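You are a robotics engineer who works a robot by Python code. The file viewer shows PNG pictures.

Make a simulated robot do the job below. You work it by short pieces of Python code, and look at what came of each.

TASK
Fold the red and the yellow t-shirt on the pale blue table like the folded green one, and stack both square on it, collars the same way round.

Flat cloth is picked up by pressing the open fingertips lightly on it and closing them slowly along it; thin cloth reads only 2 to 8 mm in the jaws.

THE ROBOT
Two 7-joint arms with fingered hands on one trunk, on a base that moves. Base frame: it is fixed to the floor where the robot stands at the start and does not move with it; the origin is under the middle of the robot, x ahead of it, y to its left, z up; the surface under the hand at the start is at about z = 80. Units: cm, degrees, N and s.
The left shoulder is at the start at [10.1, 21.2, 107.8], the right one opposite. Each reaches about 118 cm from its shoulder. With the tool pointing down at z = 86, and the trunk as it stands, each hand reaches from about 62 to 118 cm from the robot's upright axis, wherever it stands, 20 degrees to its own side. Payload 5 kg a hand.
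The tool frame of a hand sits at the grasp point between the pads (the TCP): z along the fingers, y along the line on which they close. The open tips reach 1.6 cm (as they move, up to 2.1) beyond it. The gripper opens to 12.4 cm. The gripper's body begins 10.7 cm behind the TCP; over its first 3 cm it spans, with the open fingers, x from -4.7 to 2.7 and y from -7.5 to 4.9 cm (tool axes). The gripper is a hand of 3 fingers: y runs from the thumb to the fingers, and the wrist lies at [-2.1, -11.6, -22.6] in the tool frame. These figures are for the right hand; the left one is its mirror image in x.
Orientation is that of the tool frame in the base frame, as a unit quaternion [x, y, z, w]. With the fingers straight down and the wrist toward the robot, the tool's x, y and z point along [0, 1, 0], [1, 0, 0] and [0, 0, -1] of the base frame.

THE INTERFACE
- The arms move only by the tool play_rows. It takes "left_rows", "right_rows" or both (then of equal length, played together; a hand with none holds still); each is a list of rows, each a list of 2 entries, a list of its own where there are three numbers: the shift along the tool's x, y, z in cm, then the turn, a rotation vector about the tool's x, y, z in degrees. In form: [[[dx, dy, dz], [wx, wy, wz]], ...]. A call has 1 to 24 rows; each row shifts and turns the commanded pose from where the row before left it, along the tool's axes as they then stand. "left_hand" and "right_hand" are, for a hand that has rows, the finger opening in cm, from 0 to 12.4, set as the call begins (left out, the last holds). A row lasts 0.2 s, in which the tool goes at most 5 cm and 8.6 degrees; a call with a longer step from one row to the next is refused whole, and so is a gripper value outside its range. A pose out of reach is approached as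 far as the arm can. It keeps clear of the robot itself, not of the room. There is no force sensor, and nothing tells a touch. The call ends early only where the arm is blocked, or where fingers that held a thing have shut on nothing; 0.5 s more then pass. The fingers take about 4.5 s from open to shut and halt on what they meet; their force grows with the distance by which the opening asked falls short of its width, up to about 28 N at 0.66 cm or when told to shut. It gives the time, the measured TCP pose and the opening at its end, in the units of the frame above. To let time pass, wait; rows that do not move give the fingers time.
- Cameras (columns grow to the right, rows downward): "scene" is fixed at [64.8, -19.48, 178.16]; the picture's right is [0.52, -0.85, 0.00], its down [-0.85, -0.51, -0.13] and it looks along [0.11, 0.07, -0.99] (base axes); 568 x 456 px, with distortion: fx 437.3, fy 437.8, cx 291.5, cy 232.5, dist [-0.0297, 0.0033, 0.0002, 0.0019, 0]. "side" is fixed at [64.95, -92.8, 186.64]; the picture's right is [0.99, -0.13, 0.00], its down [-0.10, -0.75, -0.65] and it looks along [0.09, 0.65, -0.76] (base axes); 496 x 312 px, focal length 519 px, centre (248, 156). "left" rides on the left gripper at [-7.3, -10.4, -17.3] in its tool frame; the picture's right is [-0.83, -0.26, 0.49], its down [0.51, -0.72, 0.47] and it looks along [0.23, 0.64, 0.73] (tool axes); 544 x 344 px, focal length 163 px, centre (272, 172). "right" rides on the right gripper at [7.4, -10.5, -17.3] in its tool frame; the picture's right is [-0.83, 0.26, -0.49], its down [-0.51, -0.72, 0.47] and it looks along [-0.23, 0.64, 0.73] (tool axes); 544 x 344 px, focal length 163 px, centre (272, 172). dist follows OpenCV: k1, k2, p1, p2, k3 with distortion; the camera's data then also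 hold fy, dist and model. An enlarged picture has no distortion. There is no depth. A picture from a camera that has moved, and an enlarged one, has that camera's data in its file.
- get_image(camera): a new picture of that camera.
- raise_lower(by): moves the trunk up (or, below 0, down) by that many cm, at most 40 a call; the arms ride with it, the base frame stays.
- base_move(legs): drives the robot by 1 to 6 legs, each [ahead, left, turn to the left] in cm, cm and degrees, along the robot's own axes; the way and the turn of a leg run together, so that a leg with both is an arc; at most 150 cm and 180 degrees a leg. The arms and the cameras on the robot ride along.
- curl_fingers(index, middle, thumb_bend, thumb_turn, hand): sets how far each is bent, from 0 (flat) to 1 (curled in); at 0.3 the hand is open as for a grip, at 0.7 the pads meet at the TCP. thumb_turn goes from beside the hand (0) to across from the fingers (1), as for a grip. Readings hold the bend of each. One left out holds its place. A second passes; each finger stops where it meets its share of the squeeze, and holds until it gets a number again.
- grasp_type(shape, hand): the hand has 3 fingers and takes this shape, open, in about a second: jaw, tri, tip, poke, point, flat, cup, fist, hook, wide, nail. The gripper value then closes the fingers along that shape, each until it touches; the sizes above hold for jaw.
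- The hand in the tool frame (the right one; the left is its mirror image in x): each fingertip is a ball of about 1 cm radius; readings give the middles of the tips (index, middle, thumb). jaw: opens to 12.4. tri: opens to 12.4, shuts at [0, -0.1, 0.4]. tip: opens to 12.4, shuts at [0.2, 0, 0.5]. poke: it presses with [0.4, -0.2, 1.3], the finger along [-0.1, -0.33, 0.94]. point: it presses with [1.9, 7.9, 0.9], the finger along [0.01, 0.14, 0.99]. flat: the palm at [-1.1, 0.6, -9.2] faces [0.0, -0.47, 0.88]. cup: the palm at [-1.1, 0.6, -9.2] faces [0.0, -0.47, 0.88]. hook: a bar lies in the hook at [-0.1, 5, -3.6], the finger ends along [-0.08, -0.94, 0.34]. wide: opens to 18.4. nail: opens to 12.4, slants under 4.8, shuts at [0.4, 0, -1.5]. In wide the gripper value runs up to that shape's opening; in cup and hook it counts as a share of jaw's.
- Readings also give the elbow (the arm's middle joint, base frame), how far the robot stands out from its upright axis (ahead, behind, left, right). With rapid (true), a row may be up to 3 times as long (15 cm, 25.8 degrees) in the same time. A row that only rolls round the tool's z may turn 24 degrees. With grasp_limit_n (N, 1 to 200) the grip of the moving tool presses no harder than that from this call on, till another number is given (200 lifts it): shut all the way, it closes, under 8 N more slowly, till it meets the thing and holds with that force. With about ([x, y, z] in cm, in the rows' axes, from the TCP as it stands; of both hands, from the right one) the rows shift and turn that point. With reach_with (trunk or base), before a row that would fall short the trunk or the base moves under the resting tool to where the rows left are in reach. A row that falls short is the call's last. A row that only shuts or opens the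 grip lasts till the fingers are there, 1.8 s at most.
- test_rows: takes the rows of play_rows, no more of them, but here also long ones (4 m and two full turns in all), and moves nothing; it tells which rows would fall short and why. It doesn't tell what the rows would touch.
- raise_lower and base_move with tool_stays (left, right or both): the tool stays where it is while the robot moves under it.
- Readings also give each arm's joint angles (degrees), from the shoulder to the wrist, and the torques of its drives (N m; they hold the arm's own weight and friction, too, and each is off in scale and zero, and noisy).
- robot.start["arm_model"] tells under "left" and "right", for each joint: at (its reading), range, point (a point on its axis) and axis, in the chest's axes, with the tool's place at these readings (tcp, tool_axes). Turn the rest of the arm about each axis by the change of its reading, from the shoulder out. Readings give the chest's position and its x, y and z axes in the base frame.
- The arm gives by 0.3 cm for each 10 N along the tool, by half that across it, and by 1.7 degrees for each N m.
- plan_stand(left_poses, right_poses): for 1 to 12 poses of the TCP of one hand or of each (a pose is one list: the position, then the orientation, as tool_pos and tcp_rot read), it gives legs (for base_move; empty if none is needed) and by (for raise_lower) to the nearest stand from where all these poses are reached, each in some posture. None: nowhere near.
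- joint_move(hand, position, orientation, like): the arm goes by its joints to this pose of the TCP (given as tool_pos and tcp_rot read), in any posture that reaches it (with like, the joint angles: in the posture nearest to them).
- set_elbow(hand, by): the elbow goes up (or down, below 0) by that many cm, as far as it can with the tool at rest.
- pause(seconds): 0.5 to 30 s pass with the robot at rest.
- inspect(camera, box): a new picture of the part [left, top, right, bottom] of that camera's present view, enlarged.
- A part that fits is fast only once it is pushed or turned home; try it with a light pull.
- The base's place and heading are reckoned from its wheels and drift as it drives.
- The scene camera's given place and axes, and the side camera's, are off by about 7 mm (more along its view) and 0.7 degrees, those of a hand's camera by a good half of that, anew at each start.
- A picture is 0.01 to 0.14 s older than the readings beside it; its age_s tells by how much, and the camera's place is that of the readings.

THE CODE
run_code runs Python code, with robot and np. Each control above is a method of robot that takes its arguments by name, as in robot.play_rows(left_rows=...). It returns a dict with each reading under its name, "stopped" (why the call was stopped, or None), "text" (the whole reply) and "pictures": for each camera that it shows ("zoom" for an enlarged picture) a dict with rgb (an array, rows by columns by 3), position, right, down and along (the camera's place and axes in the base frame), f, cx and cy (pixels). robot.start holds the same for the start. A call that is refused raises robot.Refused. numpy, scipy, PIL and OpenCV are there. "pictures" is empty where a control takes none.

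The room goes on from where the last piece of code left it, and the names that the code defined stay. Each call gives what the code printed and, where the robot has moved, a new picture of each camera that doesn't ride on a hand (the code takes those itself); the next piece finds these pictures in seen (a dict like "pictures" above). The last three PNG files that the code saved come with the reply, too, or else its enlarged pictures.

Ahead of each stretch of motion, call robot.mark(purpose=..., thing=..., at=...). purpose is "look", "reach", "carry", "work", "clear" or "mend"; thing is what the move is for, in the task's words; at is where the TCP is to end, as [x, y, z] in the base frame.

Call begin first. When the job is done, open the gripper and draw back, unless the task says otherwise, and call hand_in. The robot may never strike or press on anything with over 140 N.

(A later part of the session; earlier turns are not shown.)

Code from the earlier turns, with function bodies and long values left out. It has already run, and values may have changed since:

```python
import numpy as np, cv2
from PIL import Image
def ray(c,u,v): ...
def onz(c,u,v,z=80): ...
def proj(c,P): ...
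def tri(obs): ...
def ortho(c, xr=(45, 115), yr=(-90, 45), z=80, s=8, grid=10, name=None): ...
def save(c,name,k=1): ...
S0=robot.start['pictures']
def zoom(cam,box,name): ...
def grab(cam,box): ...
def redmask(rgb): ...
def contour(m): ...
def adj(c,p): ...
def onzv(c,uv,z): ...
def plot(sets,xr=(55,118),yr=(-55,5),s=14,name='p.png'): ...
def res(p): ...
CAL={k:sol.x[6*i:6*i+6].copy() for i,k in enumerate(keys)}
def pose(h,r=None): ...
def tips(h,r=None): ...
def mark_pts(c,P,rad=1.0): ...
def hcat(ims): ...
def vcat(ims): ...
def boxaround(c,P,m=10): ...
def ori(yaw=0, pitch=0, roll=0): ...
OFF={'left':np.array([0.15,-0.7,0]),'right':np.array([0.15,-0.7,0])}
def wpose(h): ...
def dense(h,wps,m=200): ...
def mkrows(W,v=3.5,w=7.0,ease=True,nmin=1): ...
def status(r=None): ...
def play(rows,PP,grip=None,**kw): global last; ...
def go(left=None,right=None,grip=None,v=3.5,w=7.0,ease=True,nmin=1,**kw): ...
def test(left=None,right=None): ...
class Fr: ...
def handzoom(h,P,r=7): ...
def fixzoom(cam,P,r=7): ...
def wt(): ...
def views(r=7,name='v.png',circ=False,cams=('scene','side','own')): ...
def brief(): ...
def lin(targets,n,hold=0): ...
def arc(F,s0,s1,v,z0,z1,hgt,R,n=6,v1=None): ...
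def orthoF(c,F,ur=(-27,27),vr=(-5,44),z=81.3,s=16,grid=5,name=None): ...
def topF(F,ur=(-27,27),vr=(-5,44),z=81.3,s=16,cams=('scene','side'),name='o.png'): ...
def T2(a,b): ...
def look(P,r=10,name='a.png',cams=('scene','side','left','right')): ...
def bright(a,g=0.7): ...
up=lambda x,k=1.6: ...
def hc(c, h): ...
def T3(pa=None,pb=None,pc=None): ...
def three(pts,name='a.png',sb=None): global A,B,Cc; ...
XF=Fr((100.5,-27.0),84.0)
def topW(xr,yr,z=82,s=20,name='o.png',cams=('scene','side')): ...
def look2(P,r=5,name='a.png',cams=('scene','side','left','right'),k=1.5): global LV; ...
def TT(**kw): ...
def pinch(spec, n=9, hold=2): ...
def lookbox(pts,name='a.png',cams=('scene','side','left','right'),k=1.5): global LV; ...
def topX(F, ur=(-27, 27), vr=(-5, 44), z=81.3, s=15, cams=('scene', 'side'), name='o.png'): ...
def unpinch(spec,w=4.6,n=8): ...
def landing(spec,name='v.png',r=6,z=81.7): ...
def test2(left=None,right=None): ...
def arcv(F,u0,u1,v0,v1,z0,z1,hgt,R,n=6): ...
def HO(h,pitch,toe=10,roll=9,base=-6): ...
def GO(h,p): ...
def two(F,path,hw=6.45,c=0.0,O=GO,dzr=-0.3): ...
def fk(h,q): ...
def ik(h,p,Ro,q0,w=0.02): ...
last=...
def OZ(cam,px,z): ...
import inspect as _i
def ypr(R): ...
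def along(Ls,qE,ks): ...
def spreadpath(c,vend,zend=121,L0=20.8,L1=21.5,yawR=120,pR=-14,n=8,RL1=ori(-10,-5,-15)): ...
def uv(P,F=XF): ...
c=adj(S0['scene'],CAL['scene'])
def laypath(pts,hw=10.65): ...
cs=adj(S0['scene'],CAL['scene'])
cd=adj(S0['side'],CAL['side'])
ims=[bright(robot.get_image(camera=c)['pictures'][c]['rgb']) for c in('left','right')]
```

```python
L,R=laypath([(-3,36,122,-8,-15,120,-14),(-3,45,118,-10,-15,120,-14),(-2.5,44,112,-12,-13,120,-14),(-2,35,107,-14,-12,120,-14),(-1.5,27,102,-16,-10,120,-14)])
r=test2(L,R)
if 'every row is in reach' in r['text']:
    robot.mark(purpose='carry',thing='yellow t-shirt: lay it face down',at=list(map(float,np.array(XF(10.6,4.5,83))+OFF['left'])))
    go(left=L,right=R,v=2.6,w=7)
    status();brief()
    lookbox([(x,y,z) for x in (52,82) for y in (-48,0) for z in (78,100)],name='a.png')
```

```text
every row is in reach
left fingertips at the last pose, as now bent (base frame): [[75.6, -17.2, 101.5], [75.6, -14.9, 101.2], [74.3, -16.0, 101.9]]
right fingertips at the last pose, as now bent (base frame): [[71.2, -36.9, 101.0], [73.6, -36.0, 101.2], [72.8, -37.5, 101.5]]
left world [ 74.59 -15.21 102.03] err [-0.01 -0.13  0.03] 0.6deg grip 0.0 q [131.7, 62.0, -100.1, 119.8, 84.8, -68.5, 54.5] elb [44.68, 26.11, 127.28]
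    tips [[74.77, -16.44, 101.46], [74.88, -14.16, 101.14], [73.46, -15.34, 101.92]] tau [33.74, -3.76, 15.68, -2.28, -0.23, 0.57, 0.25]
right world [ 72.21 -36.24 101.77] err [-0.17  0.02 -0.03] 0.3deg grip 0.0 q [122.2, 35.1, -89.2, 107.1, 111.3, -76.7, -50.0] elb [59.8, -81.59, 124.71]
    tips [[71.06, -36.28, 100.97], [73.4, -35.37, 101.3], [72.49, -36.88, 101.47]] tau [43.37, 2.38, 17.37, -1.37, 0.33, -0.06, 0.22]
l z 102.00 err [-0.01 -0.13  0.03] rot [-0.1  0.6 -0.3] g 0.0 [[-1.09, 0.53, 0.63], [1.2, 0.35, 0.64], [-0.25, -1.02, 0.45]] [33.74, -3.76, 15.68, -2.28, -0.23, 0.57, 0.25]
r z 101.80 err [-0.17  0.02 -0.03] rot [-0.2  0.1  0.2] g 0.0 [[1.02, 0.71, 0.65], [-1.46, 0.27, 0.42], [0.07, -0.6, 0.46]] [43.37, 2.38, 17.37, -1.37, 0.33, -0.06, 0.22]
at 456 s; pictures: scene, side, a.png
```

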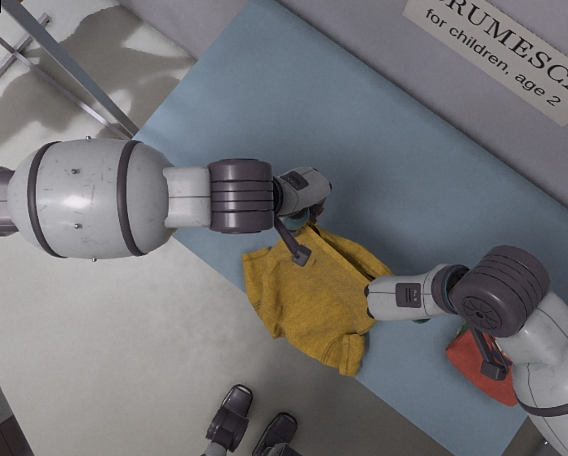

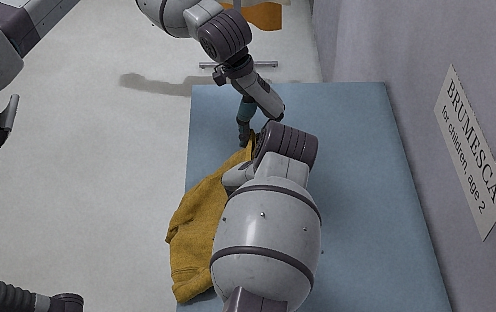

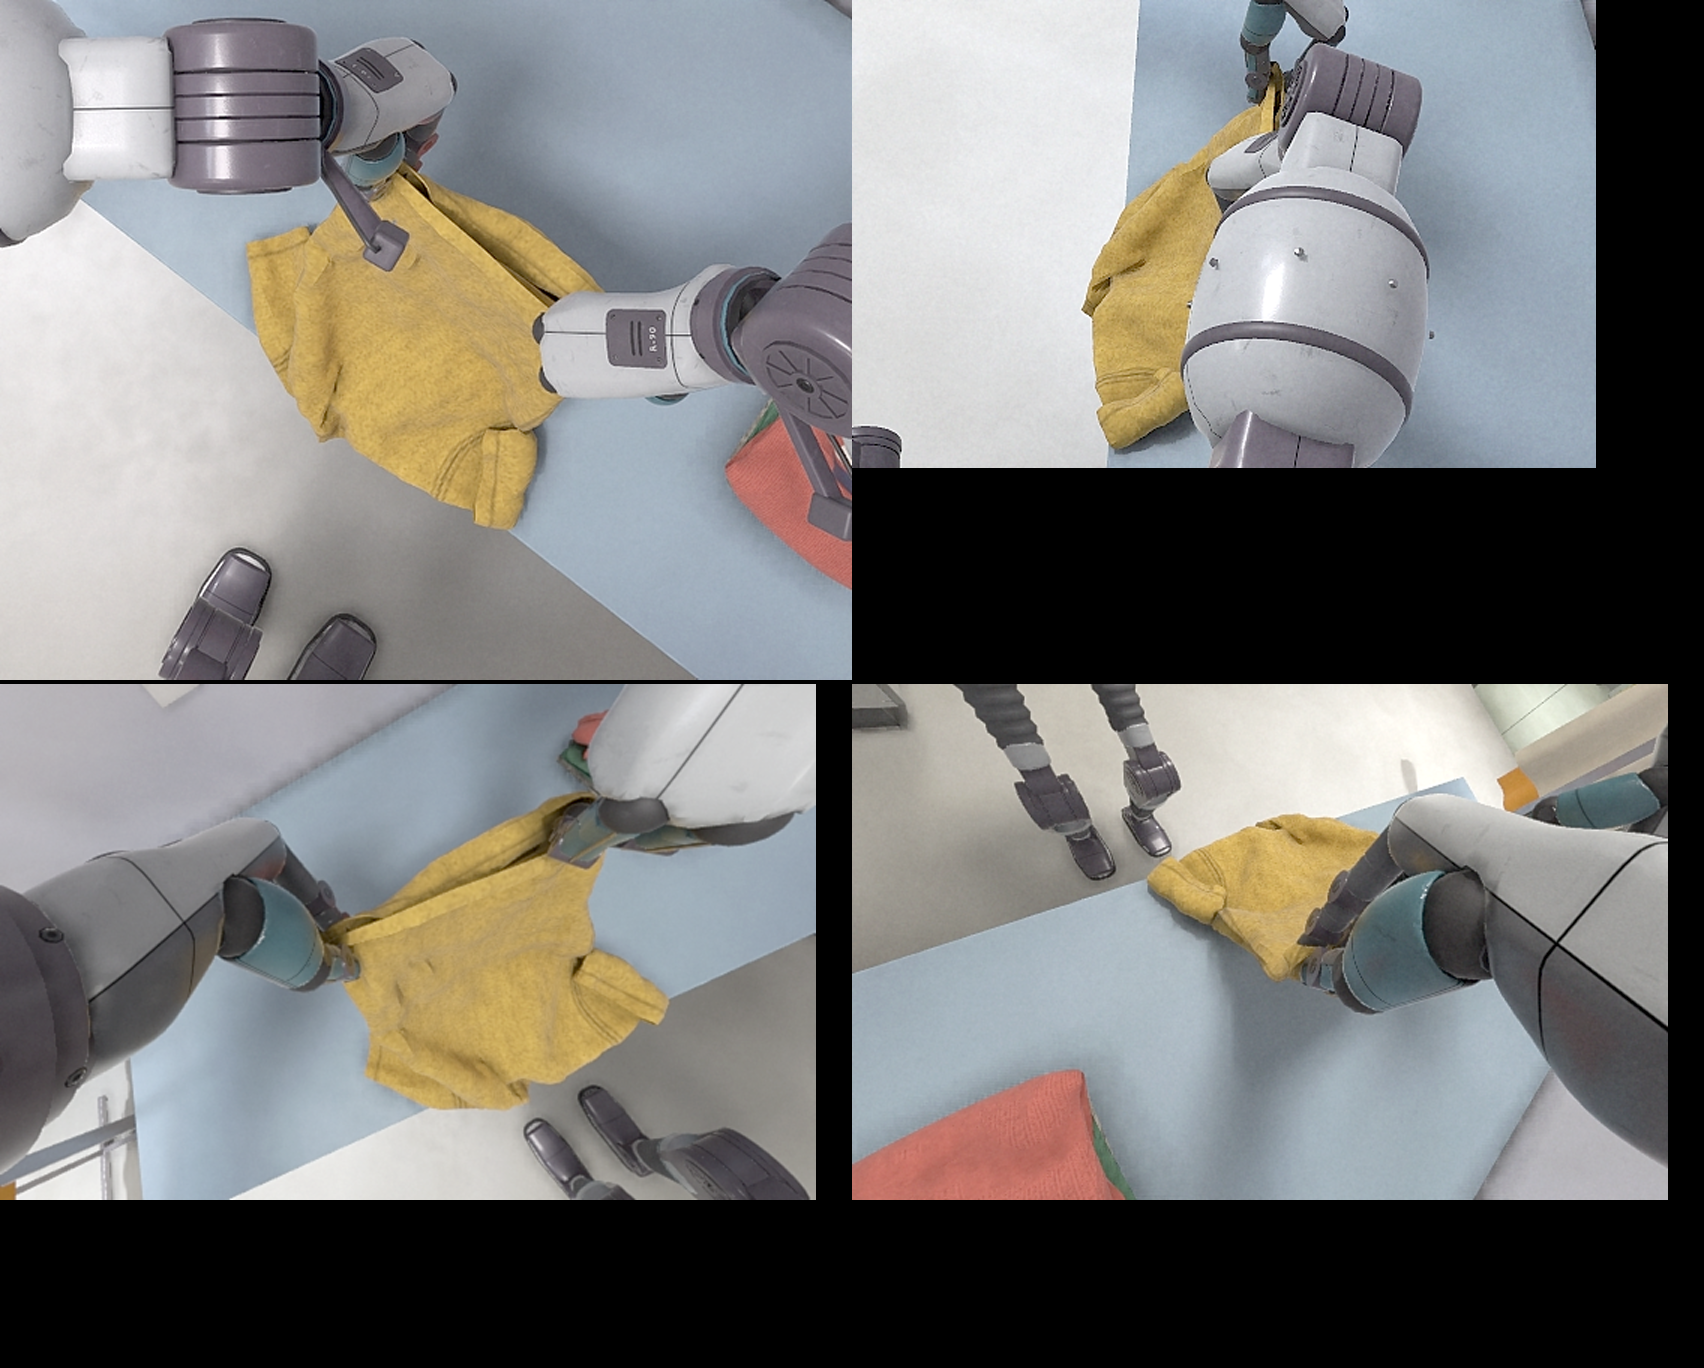

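```python
L,R=laypath([(-1,17,96.5,-18,-9,120,-14),(-0.5,9,91.5,-20,-8,120,-14),(0,5.3,87,-22,-8,120,-14),(0,4.4,83.6,-24,-8,120,-14)],hw=10.6)
r=test2(L,R)
if 'every row is in reach' in r['text']:
    go(left=L,right=R,v=2.4,w=7)
    status();brief()
    topX(XF,(-27,27),(-5,46),81.5,15)
    views(r=6,name='b.png',cams=('scene','own','other'))
```

```text
every row is in reach
left fingertips at the last pose, as now bent (base frame): [[98.2, -17.9, 83.0], [98.2, -15.6, 82.8], [96.9, -16.7, 83.6]]
right fingertips at the last pose, as now bent (base frame): [[93.9, -37.8, 82.6], [96.2, -36.8, 82.8], [95.4, -38.4, 83.2]]
left world [ 97.2  -15.89  83.65] err [-0.03  0.11  0.05] 0.5deg grip 0.0 q [115.2, 35.7, -101.8, 70.2, 92.1, -61.8, 29.1] elb [60.31, 10.39, 119.0]
    tips [[97.28, -17.09, 82.99], [97.35, -14.81, 82.83], [96.06, -16.01, 83.69]] tau [49.09, 2.12, 13.81, -1.95, 0.08, 0.36, 0.18]
right world [ 94.88 -37.13  83.44] err [-0.14 -0.05  0.04] 0.2deg grip 0.0 q [109.7, 17.7, -92.1, 59.7, 108.1, -77.5, -82.1] elb [64.8, -68.19, 114.79]
    tips [[93.73, -37.18, 82.64], [96.07, -36.27, 82.97], [95.16, -37.77, 83.14]] tau [54.94, 3.19, 14.44, 0.61, 0.18, -0.55, 0.07]
l z 83.60 err [-0.03  0.11  0.05] rot [ 0.3  0.3 -0.2] g 0.0 [[-1.09, 0.53, 0.63], [1.18, 0.31, 0.61], [-0.25, -1.02, 0.45]] [49.09, 2.12, 13.81, -1.95, 0.08, 0.36, 0.18]
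r z 83.40 err [-0.14 -0.05  0.04] rot [ 0.  -0.   0.2] g 0.0 [[1.02, 0.71, 0.65], [-1.46, 0.27, 0.42], [0.07, -0.6, 0.46]] [54.94, 3.19, 14.44, 0.61, 0.18, -0.55, 0.07]
at 460 s; pictures: scene, side, o.png, b.png
```

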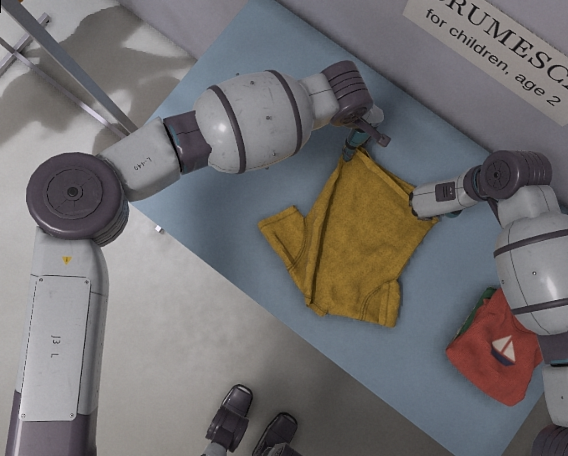

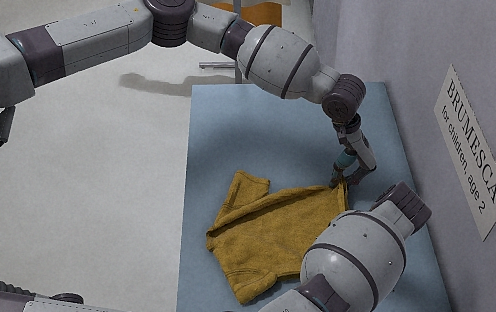

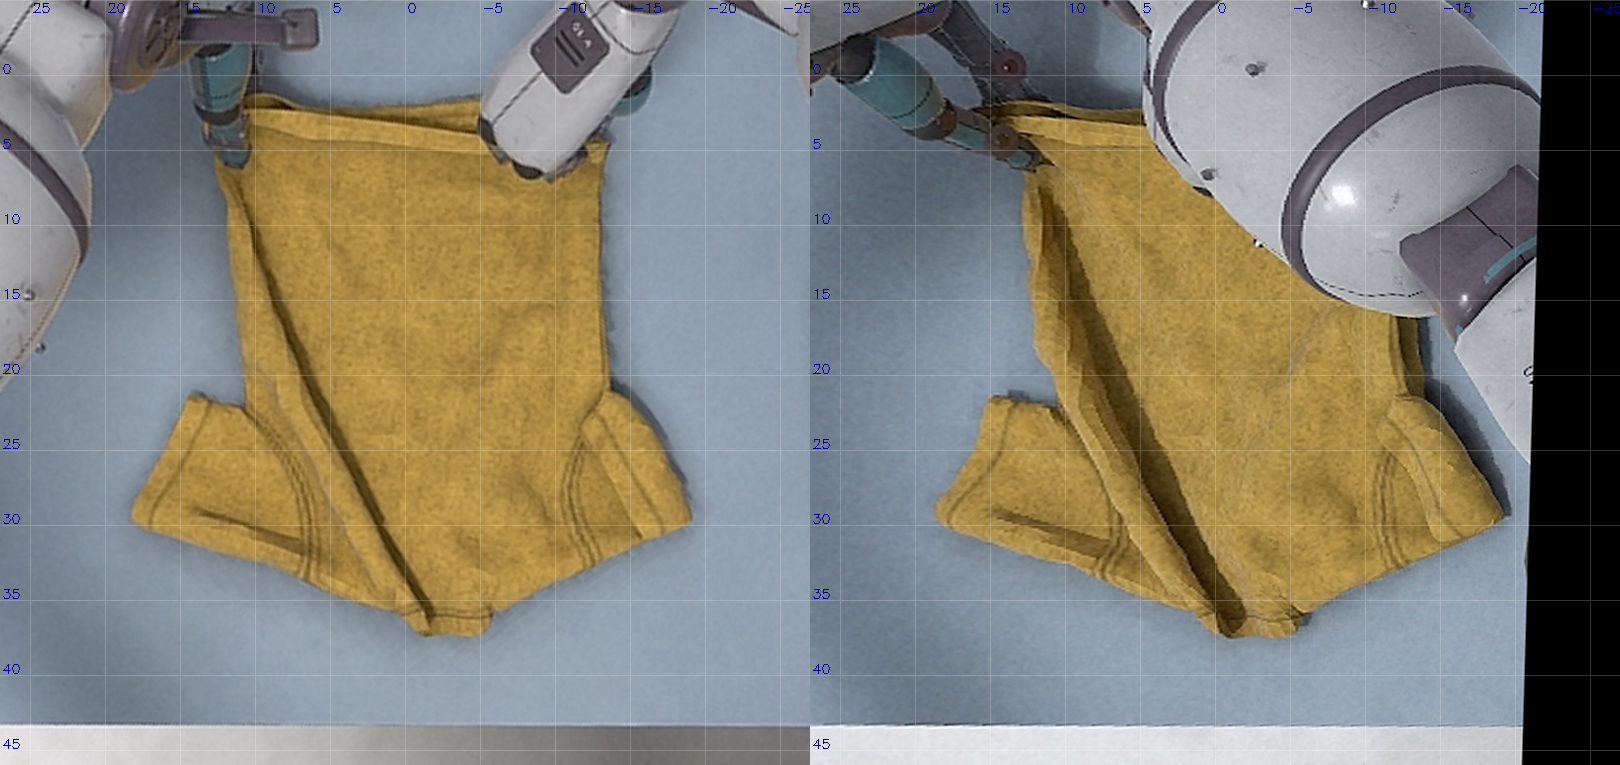

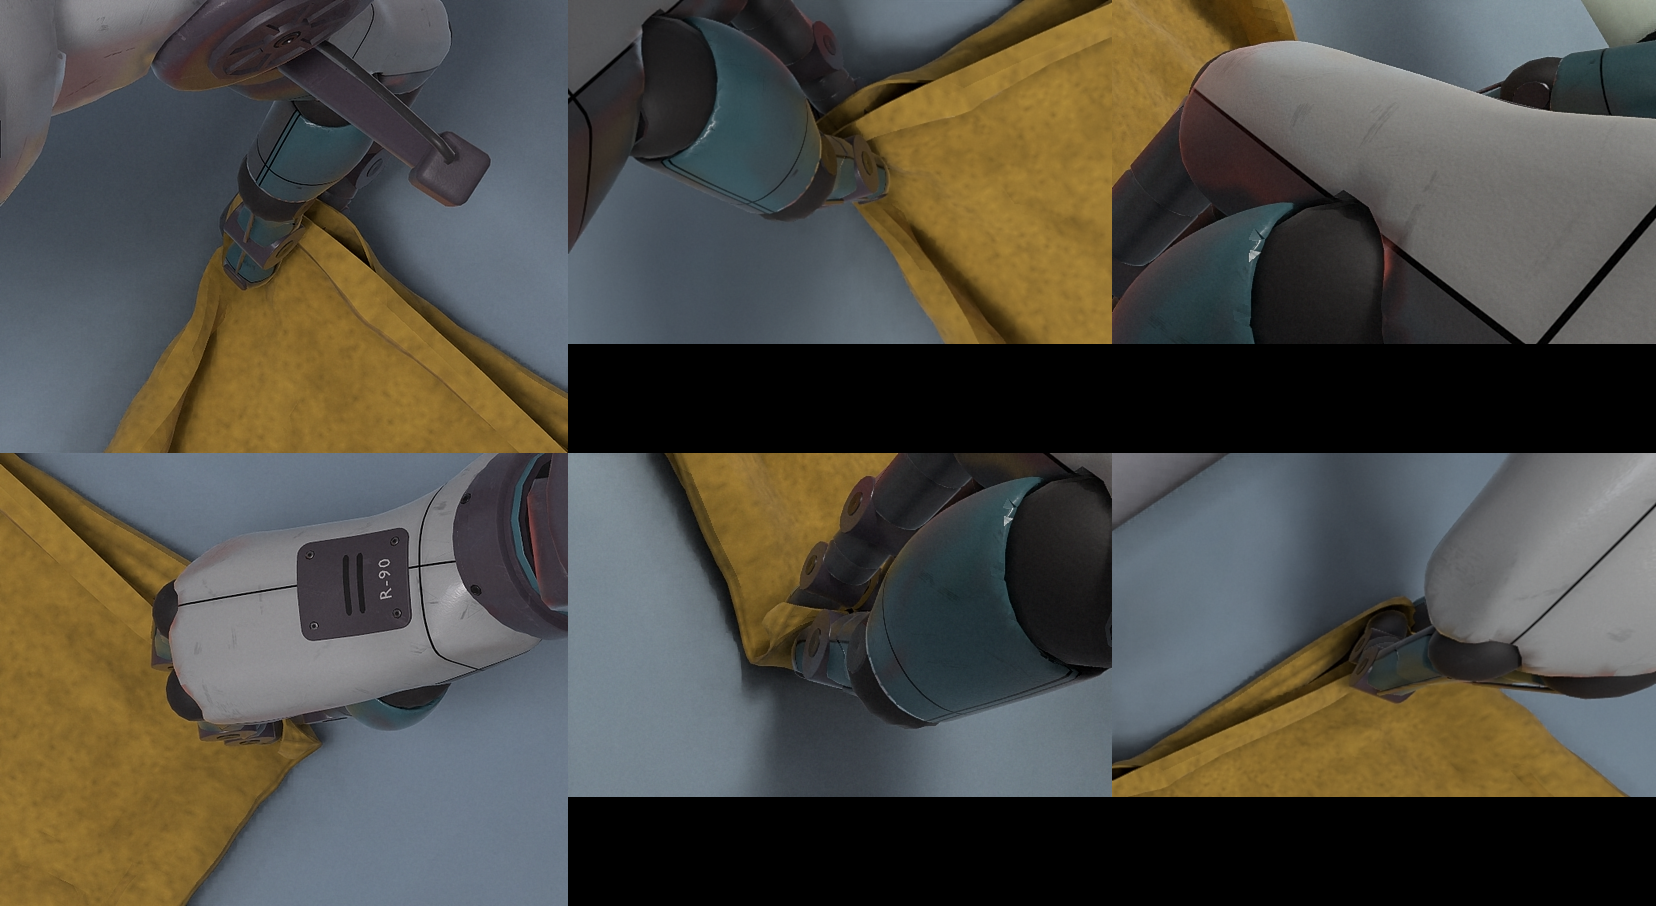

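```python
robot.mark(purpose='clear',thing='yellow t-shirt hem corners',at=list(map(float,np.array(XF(11.5,-2,88))+OFF['left'])))
pl,Rl=wpose('left');pr,Rr=wpose('right')
dl=np.array([np.cos(np.radians(-10)),np.sin(np.radians(-10)),0]);dr=np.array([np.cos(np.radians(120)),np.sin(np.radians(120)),0])
play(*lin({'left':(pl+2.0*dl+[0,0,-0.9],ori(-10,-8,-8)),'right':(pr-2.0*dr+[0,0,-0.3],ori(120,-8,0))},8),grip={'left':4.5,'right':4.5})
status();brief()
views(r=6,name='b.png',cams=('scene','own','other'))
```

```text
left world [ 99.18 -16.28  82.88] err [-0.02  0.07  0.18] 0.6deg grip 4.48 q [114.6, 40.8, -103.1, 80.0, 77.3, -46.2, 39.7] elb [57.79, 14.0, 118.59]
    tips [[102.15, -17.73, 82.01], [102.52, -15.25, 81.68], [95.81, -15.7, 82.98]] tau [45.89, 2.08, 14.8, -0.92, -0.01, 0.53, 0.21]
right world [ 95.84 -38.83  83.09] err [-0.18 -0.02 -0.01] 0.3deg grip 4.56 q [107.8, 18.0, -88.8, 54.4, 111.8, -80.2, -88.1] elb [64.6, -68.48, 113.39]
    tips [[93.63, -36.48, 82.14], [95.64, -35.39, 82.13], [97.55, -41.85, 83.19]] tau [56.49, 2.22, 13.4, 1.48, 0.58, -0.5, 0.1]
l z 82.70 err [-0.02  0.07  0.18] rot [ 0.1  0.5 -0.3] g 4.48 [[-0.87, 3.26, 0.53], [1.66, 3.26, 0.54], [0.05, -3.4, 0.38]] [45.89, 2.08, 14.8, -0.92, -0.01, 0.53, 0.21]
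r z 83.10 err [-0.18 -0.02 -0.01] rot [ 0.3 -0.   0.1] g 4.56 [[0.75, 3.24, 0.49], [-1.54, 3.19, 0.5], [0.02, -3.45, 0.4]] [56.49, 2.22, 13.4, 1.48, 0.58, -0.5, 0.1]
at 462 s; pictures: scene, side, b.png
```

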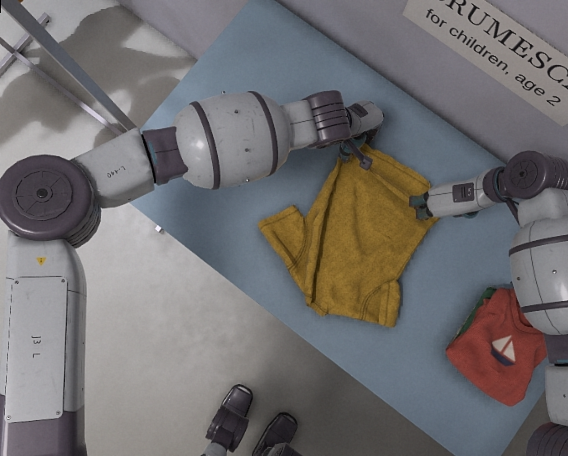

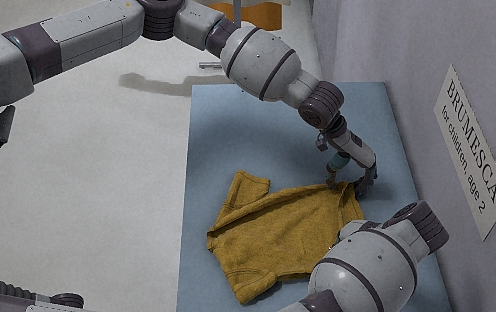

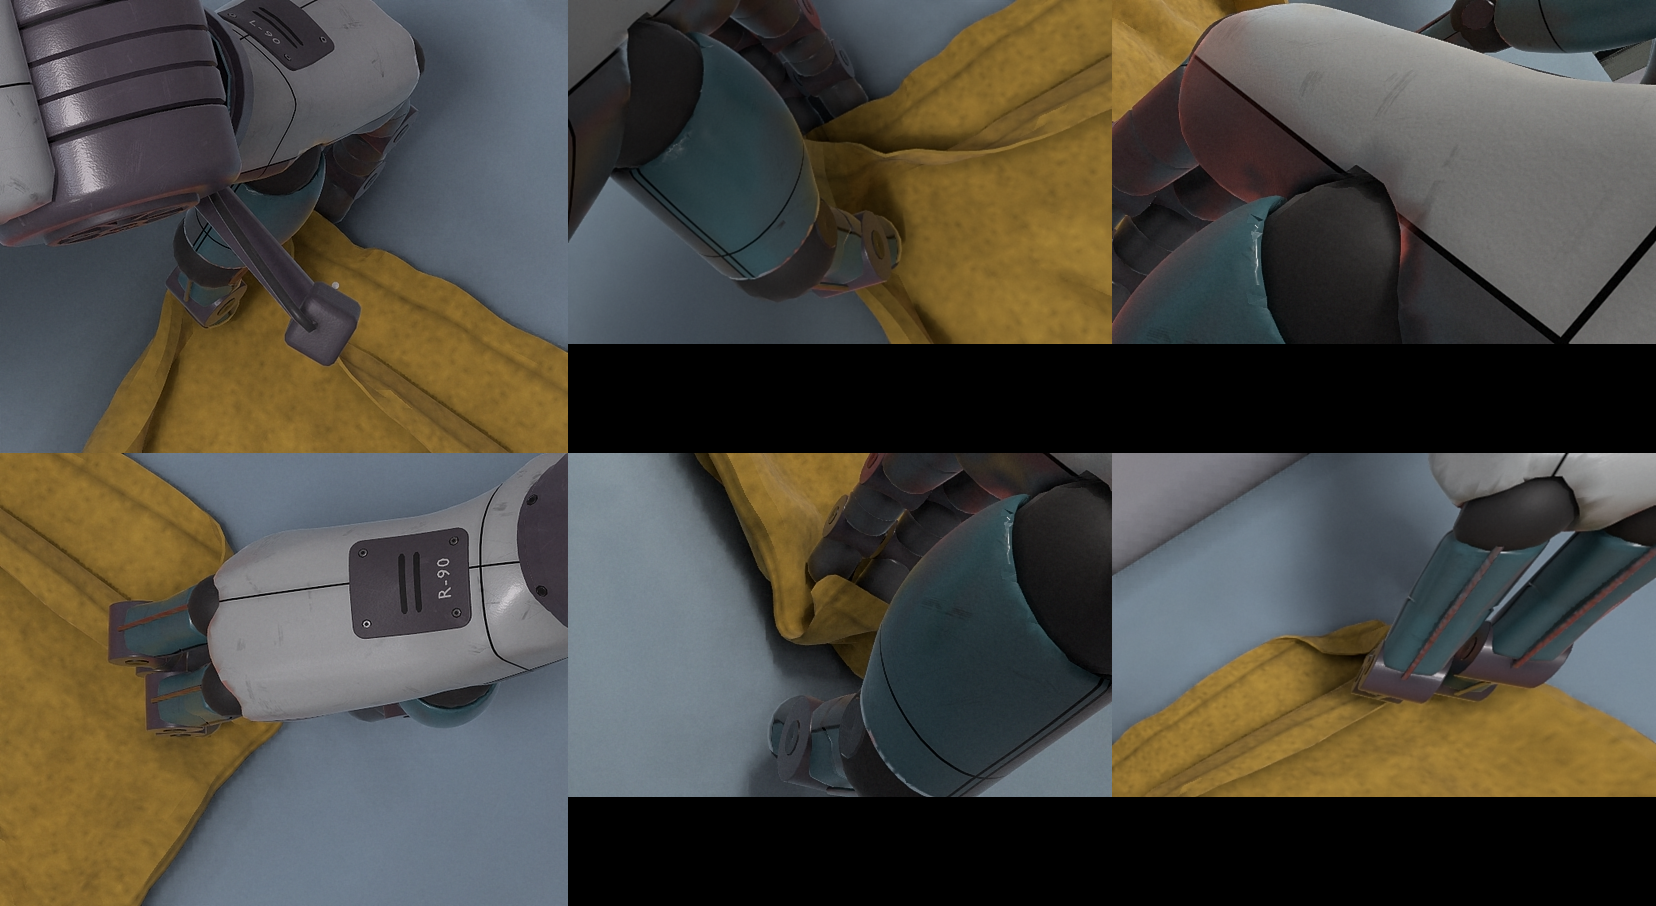

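```python
pl,Rl=wpose('left');pr,Rr=wpose('right')
L=[(pl+[2.0,0.3,0.3],ori(-10,2,-8)),(pl+[5.0,0.7,0.3],ori(-10,4,-8)),(pl+[6.0,1.6,3.5],ori(-12,2,-8)),(np.array(XF(17,3,92)),ori(-25,0,-5))]
R=[(pr+[1.8,-1.3,0.2],Rr),(pr+[4.6,-3.4,0.2],Rr),(pr+[5.2,-4.4,3.5],ori(118,-10,0)),(np.array(XF(-19,5,93)),ori(105,-10,0))]
r=test2(L,R)
if 'every row is in reach' in r['text']:
    go(left=L,right=R,v=1.8,w=7)
    status()
    topX(XF,(-27,27),(-5,46),81.5,15)
    lookbox([np.array(XF(u,v,81)) for u in(-20,20) for v in(-3,40)],name='a.png')
```

```text
every row is in reach
left fingertips at the last pose, as now bent (base frame): [[102.5, -12.7, 91.7], [103.6, -10.4, 91.5], [96.9, -9.1, 91.7]]
right fingertips at the last pose, as now bent (base frame): [[91.9, -43.2, 91.9], [94.1, -42.6, 91.9], [94.4, -49.3, 93.2]]
left world [99.29 -9.73 92.1 ] err [-0.    0.05  0.1 ] 0.5deg grip 4.44 q [119.0, 49.7, -99.9, 83.7, 88.2, -43.4, 12.7] elb [53.2, 19.6, 121.6]
    tips [[101.87, -11.92, 91.64], [102.92, -9.63, 91.42], [96.21, -8.29, 91.72]] tau [43.93, 0.73, 16.76, -1.1, 0.39, 1.02, 0.2]
right world [ 93.46 -45.4   92.96] err [-0.08 -0.03 -0.04] 0.2deg grip 4.56 q [114.5, 30.8, -88.9, 71.5, 111.9, -76.9, -68.4] elb [61.49, -78.39, 118.99]
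    tips [[91.92, -42.6, 91.92], [94.14, -42.05, 91.92], [94.35, -48.75, 93.16]] tau [52.15, 2.1, 17.61, 0.8, 0.74, -0.22, 0.3]
at 466 s; pictures: scene, side, o.png, a.png
```

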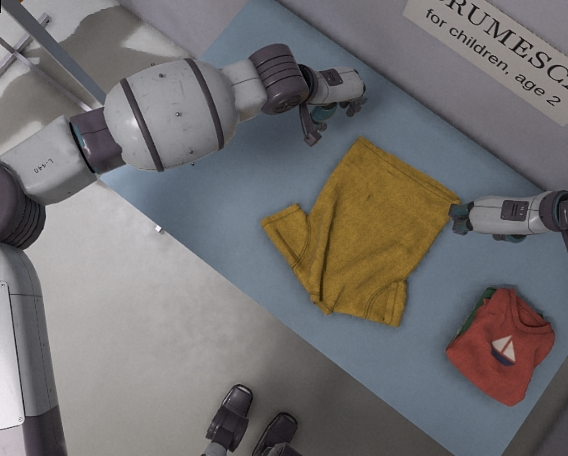

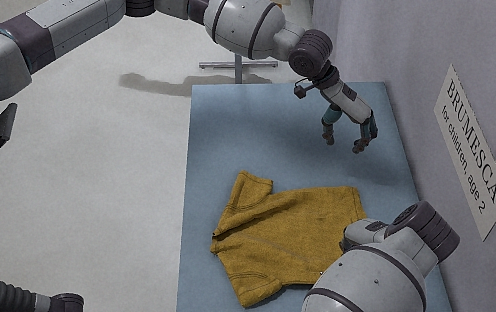

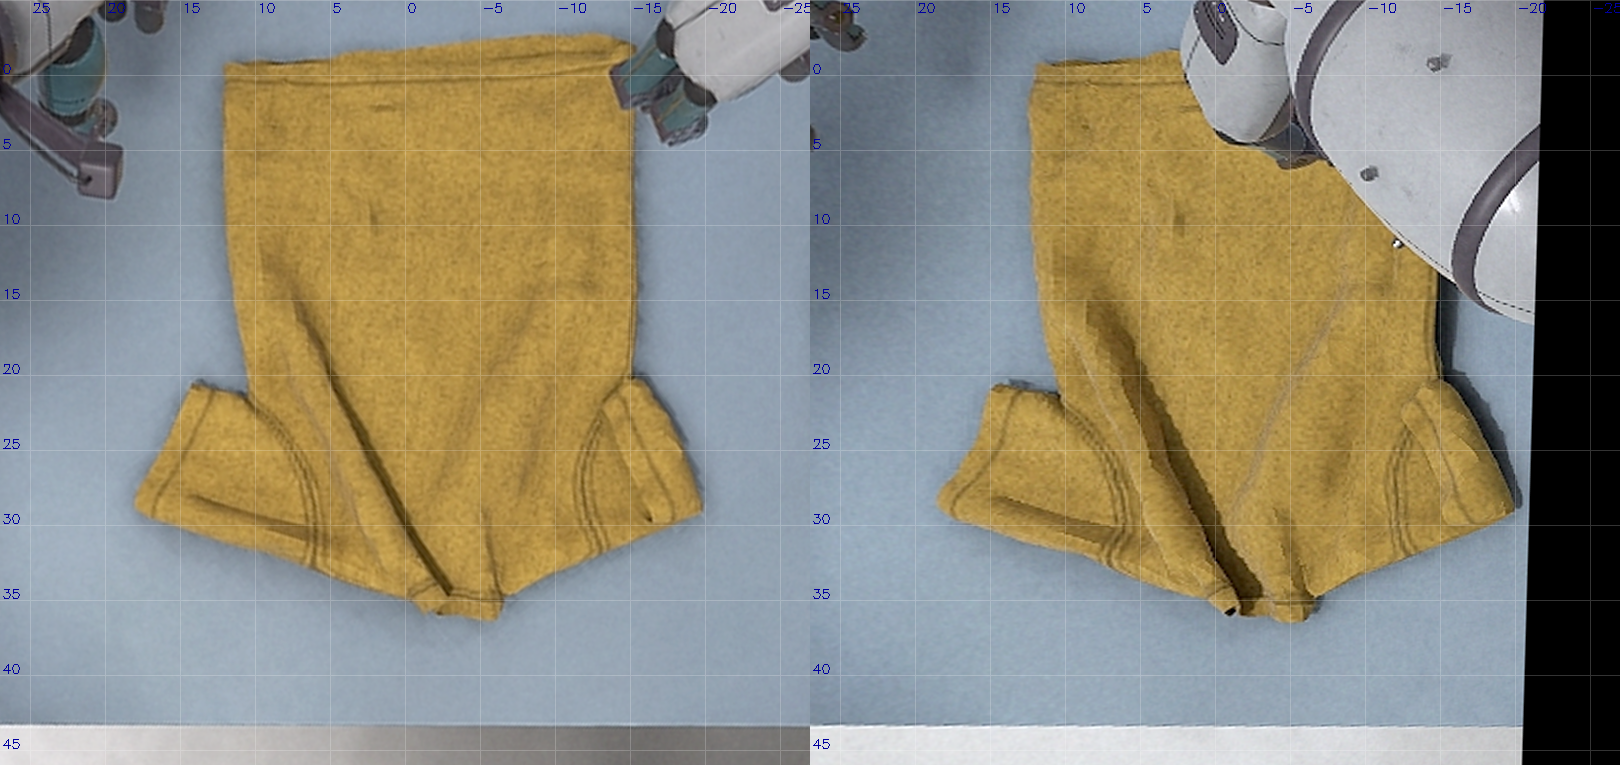

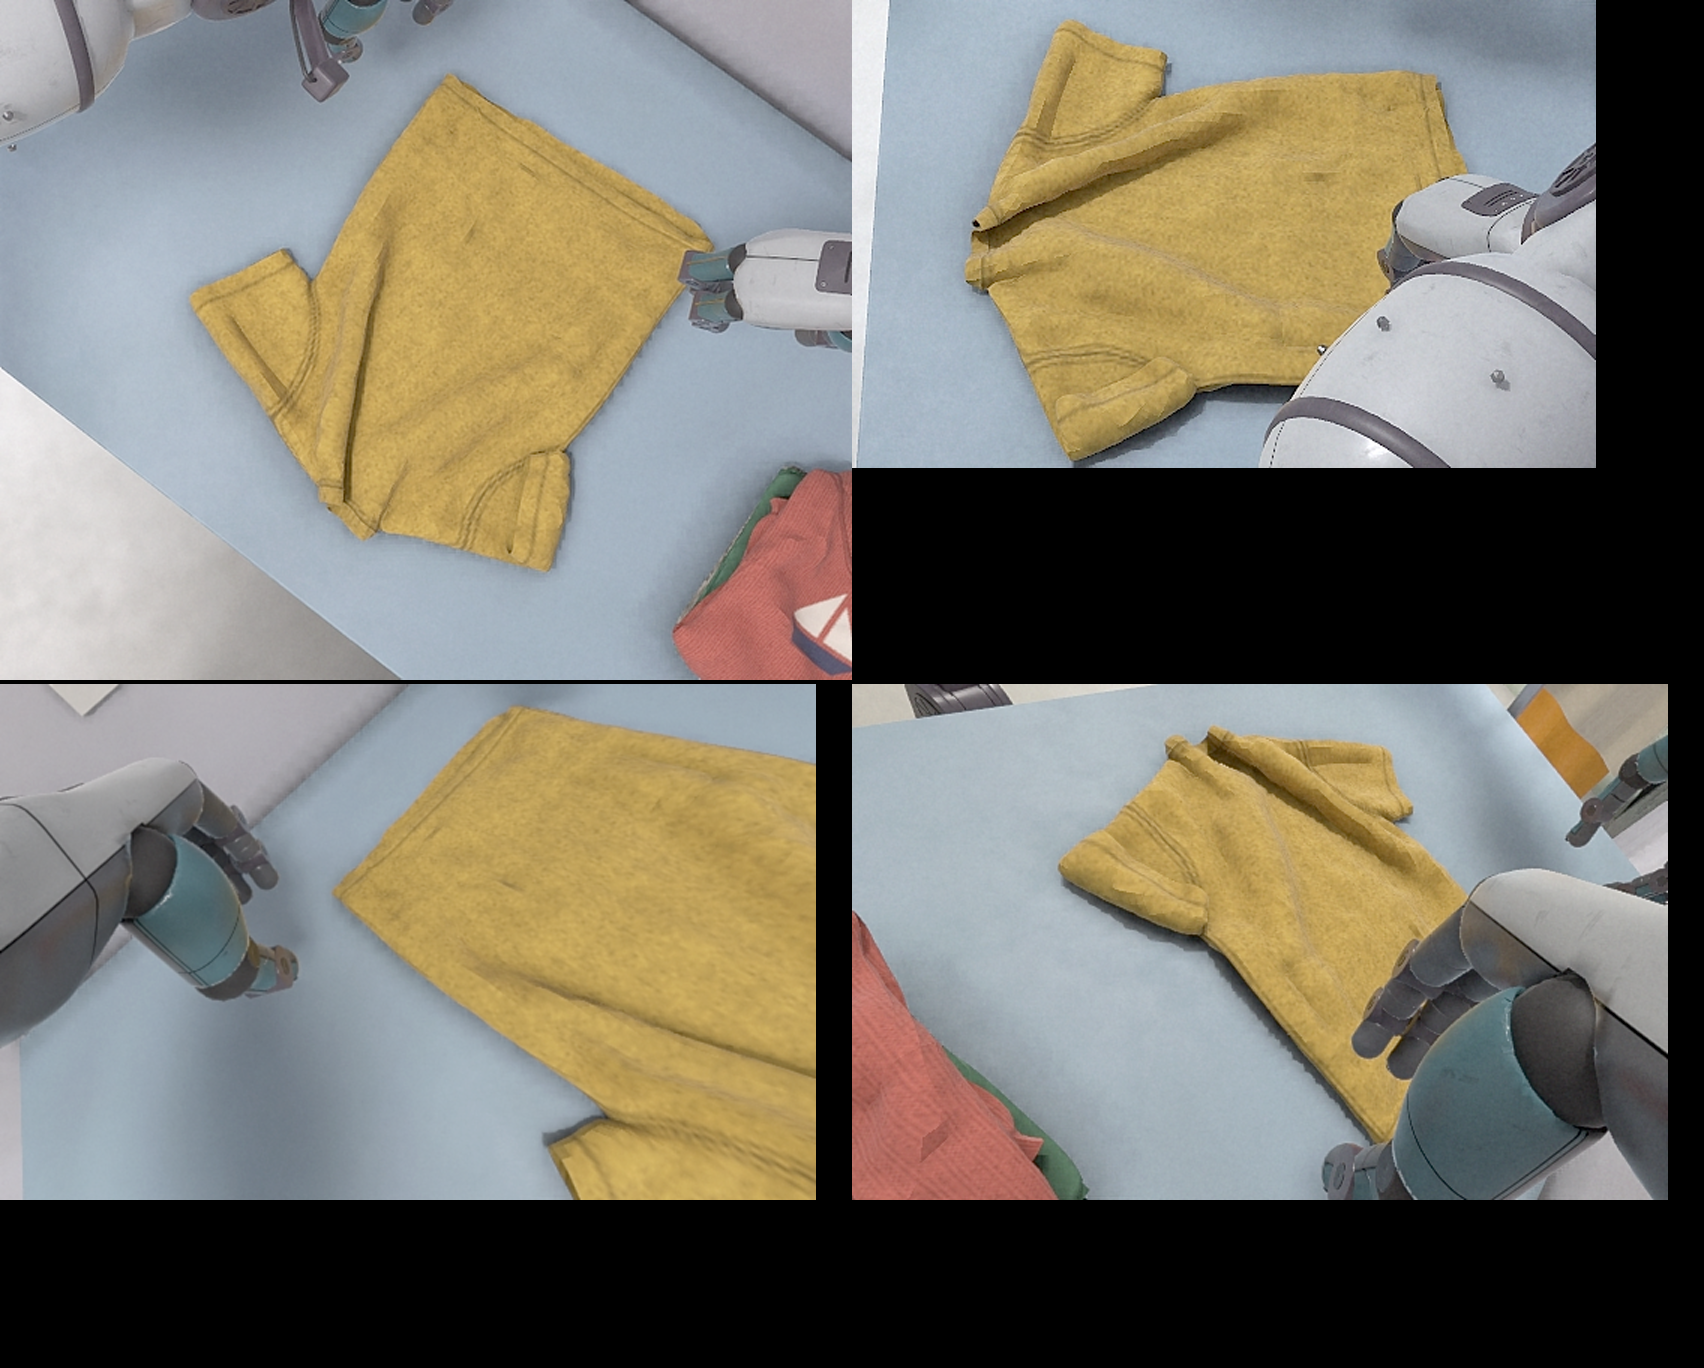

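```python
def fing(F,u,v,z,R,w=4.5,h='left'):
    m=np.array([0.4 if h=='left' else -0.4,w/2+0.95,0.5]);return (np.array(F(u,v,z))-R.apply(m),R)
def thumbat(F,u,v,z,R,w=4.5):
    return (np.array(F(u,v,z))-R.apply([0,-(w/2+1.1),0.38]),R)
RLs=ori(-105,-9,0);RRs=ori(98,-20,0)
L=[(np.array(XF(15,17,92)),ori(-70,-5,-2)),fing(XF,7.0,29.6,87,RLs),fing(XF,6.8,30.0,84,RLs)]
R=[(np.array(XF(-16,18,92)),ori(100,-15,0)),fing(XF,-10.2,30.0,87,RRs,h='right'),fing(XF,-10,30.4,84,RRs,h='right')]
r=test2(L,R)
if 'every row is in reach' in r['text']:
    robot.mark(purpose='reach',thing='yellow t-shirt shoulders',at=list(map(float,L[-1][0]+OFF['left'])))
    go(left=L,right=R,v=3.2,w=8)
    status()
    landing(['left','right'],z=82)
```

```text
every row is in reach
left fingertips at the last pose, as now bent (base frame): [[70.9, -17.4, 84.1], [73.3, -18.1, 84.1], [73.4, -11.4, 85.3]]
right fingertips at the last pose, as now bent (base frame): [[68.0, -34.6, 83.9], [70.3, -34.3, 83.9], [69.7, -40.6, 86.3]]
left world [ 71.71 -14.04  85.1 ] err [-0.08 -0.02  0.11] 0.5deg grip 4.44 q [111.3, 58.4, -96.8, 109.4, 106.0, -63.6, -60.0] elb [47.4, 24.31, 118.12]
    tips [[70.07, -16.84, 84.04], [72.52, -17.49, 84.03], [72.63, -10.75, 85.29]] tau [35.71, 3.72, 14.9, 1.42, 1.07, 0.16, 0.26]
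right world [ 69.04 -36.68  85.5 ] err [-0.18 -0.05 -0.06] 0.1deg grip 4.56 q [115.2, 35.4, -100.5, 113.5, 88.6, -63.8, -21.5] elb [59.59, -81.81, 119.0]
    tips [[67.89, -33.94, 83.93], [70.17, -33.67, 83.93], [69.49, -40.03, 86.31]] tau [41.15, 3.91, 16.9, 1.4, 0.06, 0.15, -0.08]
at 469 s; pictures: scene, side, v.png
```

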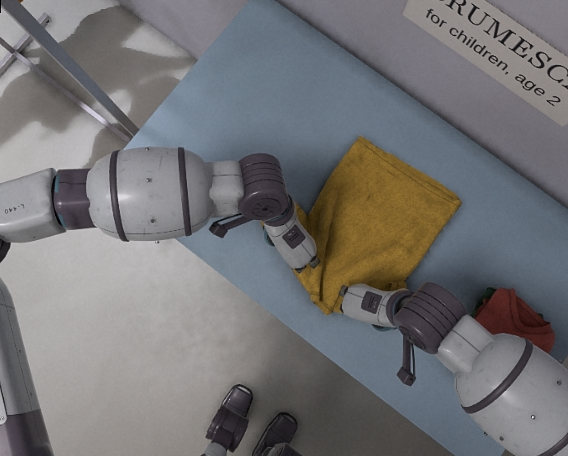

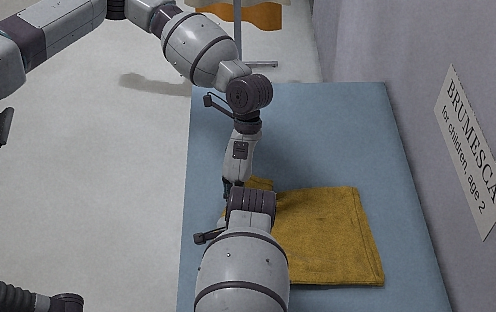

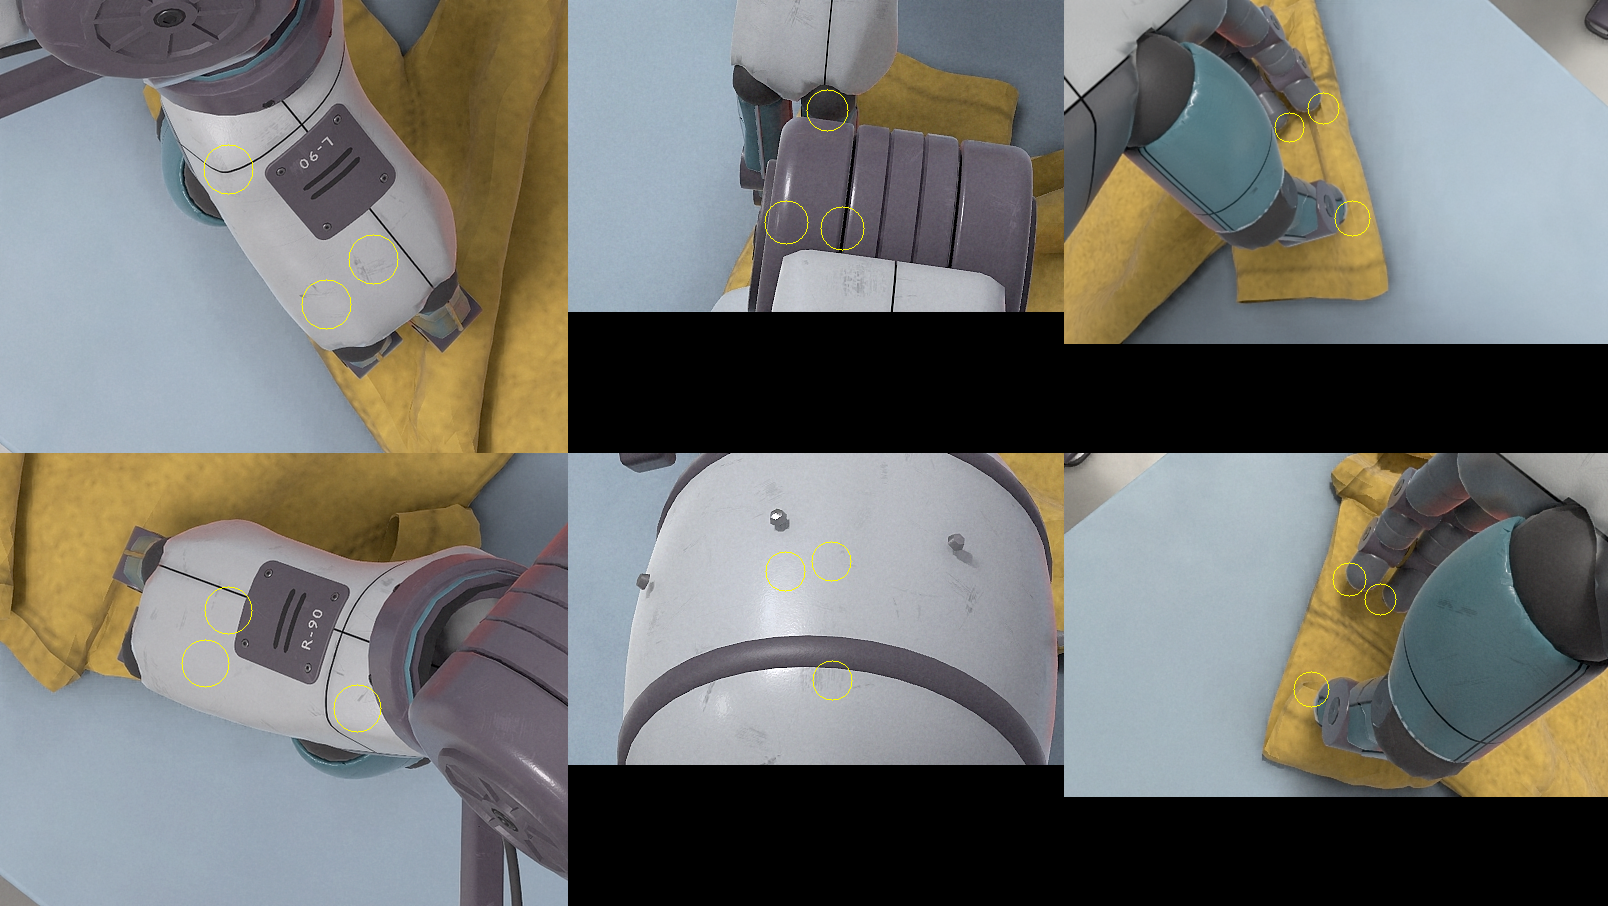

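```python
robot.mark(purpose='work',thing='yellow t-shirt: smooth out the pleat',at=list(map(float,fing(XF,11.2,30.5,81.9,RLs)[0]+OFF['left'])))
L=[fing(XF,6.8,30.0,81.9,RLs),fing(XF,7.3,30.05,81.85,RLs),fing(XF,11.0,30.3,81.85,RLs)]
R=[fing(XF,-10,30.4,81.6,RRs,h='right'),fing(XF,-10.1,30.4,81.55,RRs,h='right'),fing(XF,-11.2,30.6,81.55,RRs,h='right')]
go(left=L,right=R,v=1.0,w=8)
status();brief()
topX(XF,(-27,27),(-5,46),81.5,15,cams=('scene',))
views(r=8,name='b.png',cams=('scene','own','other'))
```

```text
left world [71.89 -9.77 82.96] err [-0.04  0.04  0.12] 0.6deg grip 4.44 q [109.6, 61.5, -97.2, 107.4, 106.9, -63.5, -65.8] elb [45.2, 25.79, 117.59]
    tips [[70.26, -12.58, 81.9], [72.7, -13.21, 81.89], [72.8, -6.48, 83.15]] tau [33.81, 3.6, 15.08, 1.44, 1.19, -0.1, 0.19]
right world [ 68.84 -37.81  83.07] err [-0.06 -0.01 -0.04] 0.0deg grip 4.56 q [113.7, 36.5, -101.9, 113.5, 86.9, -62.2, -22.4] elb [59.01, -82.61, 117.9]
    tips [[67.65, -35.05, 81.43], [69.97, -34.8, 81.51], [69.29, -41.16, 83.87]] tau [42.12, 2.25, 16.47, 1.44, 0.12, 0.04, 0.16]
l z 82.84 err [-0.04  0.04  0.12] rot [ 0.5 -0.1 -0.3] g 4.44 [[-0.87, 3.26, 0.53], [1.66, 3.26, 0.54], [0.05, -3.4, 0.38]] [33.81, 3.6, 15.08, 1.44, 1.19, -0.1, 0.19]
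r z 83.11 err [-0.06 -0.01 -0.04] rot [-0.  0. -0.] g 4.56 [[0.79, 3.29, 0.55], [-1.54, 3.19, 0.5], [0.02, -3.45, 0.4]] [42.12, 2.25, 16.47, 1.44, 0.12, 0.04, 0.16]
at 471 s; pictures: scene, side, o.png, b.png
```

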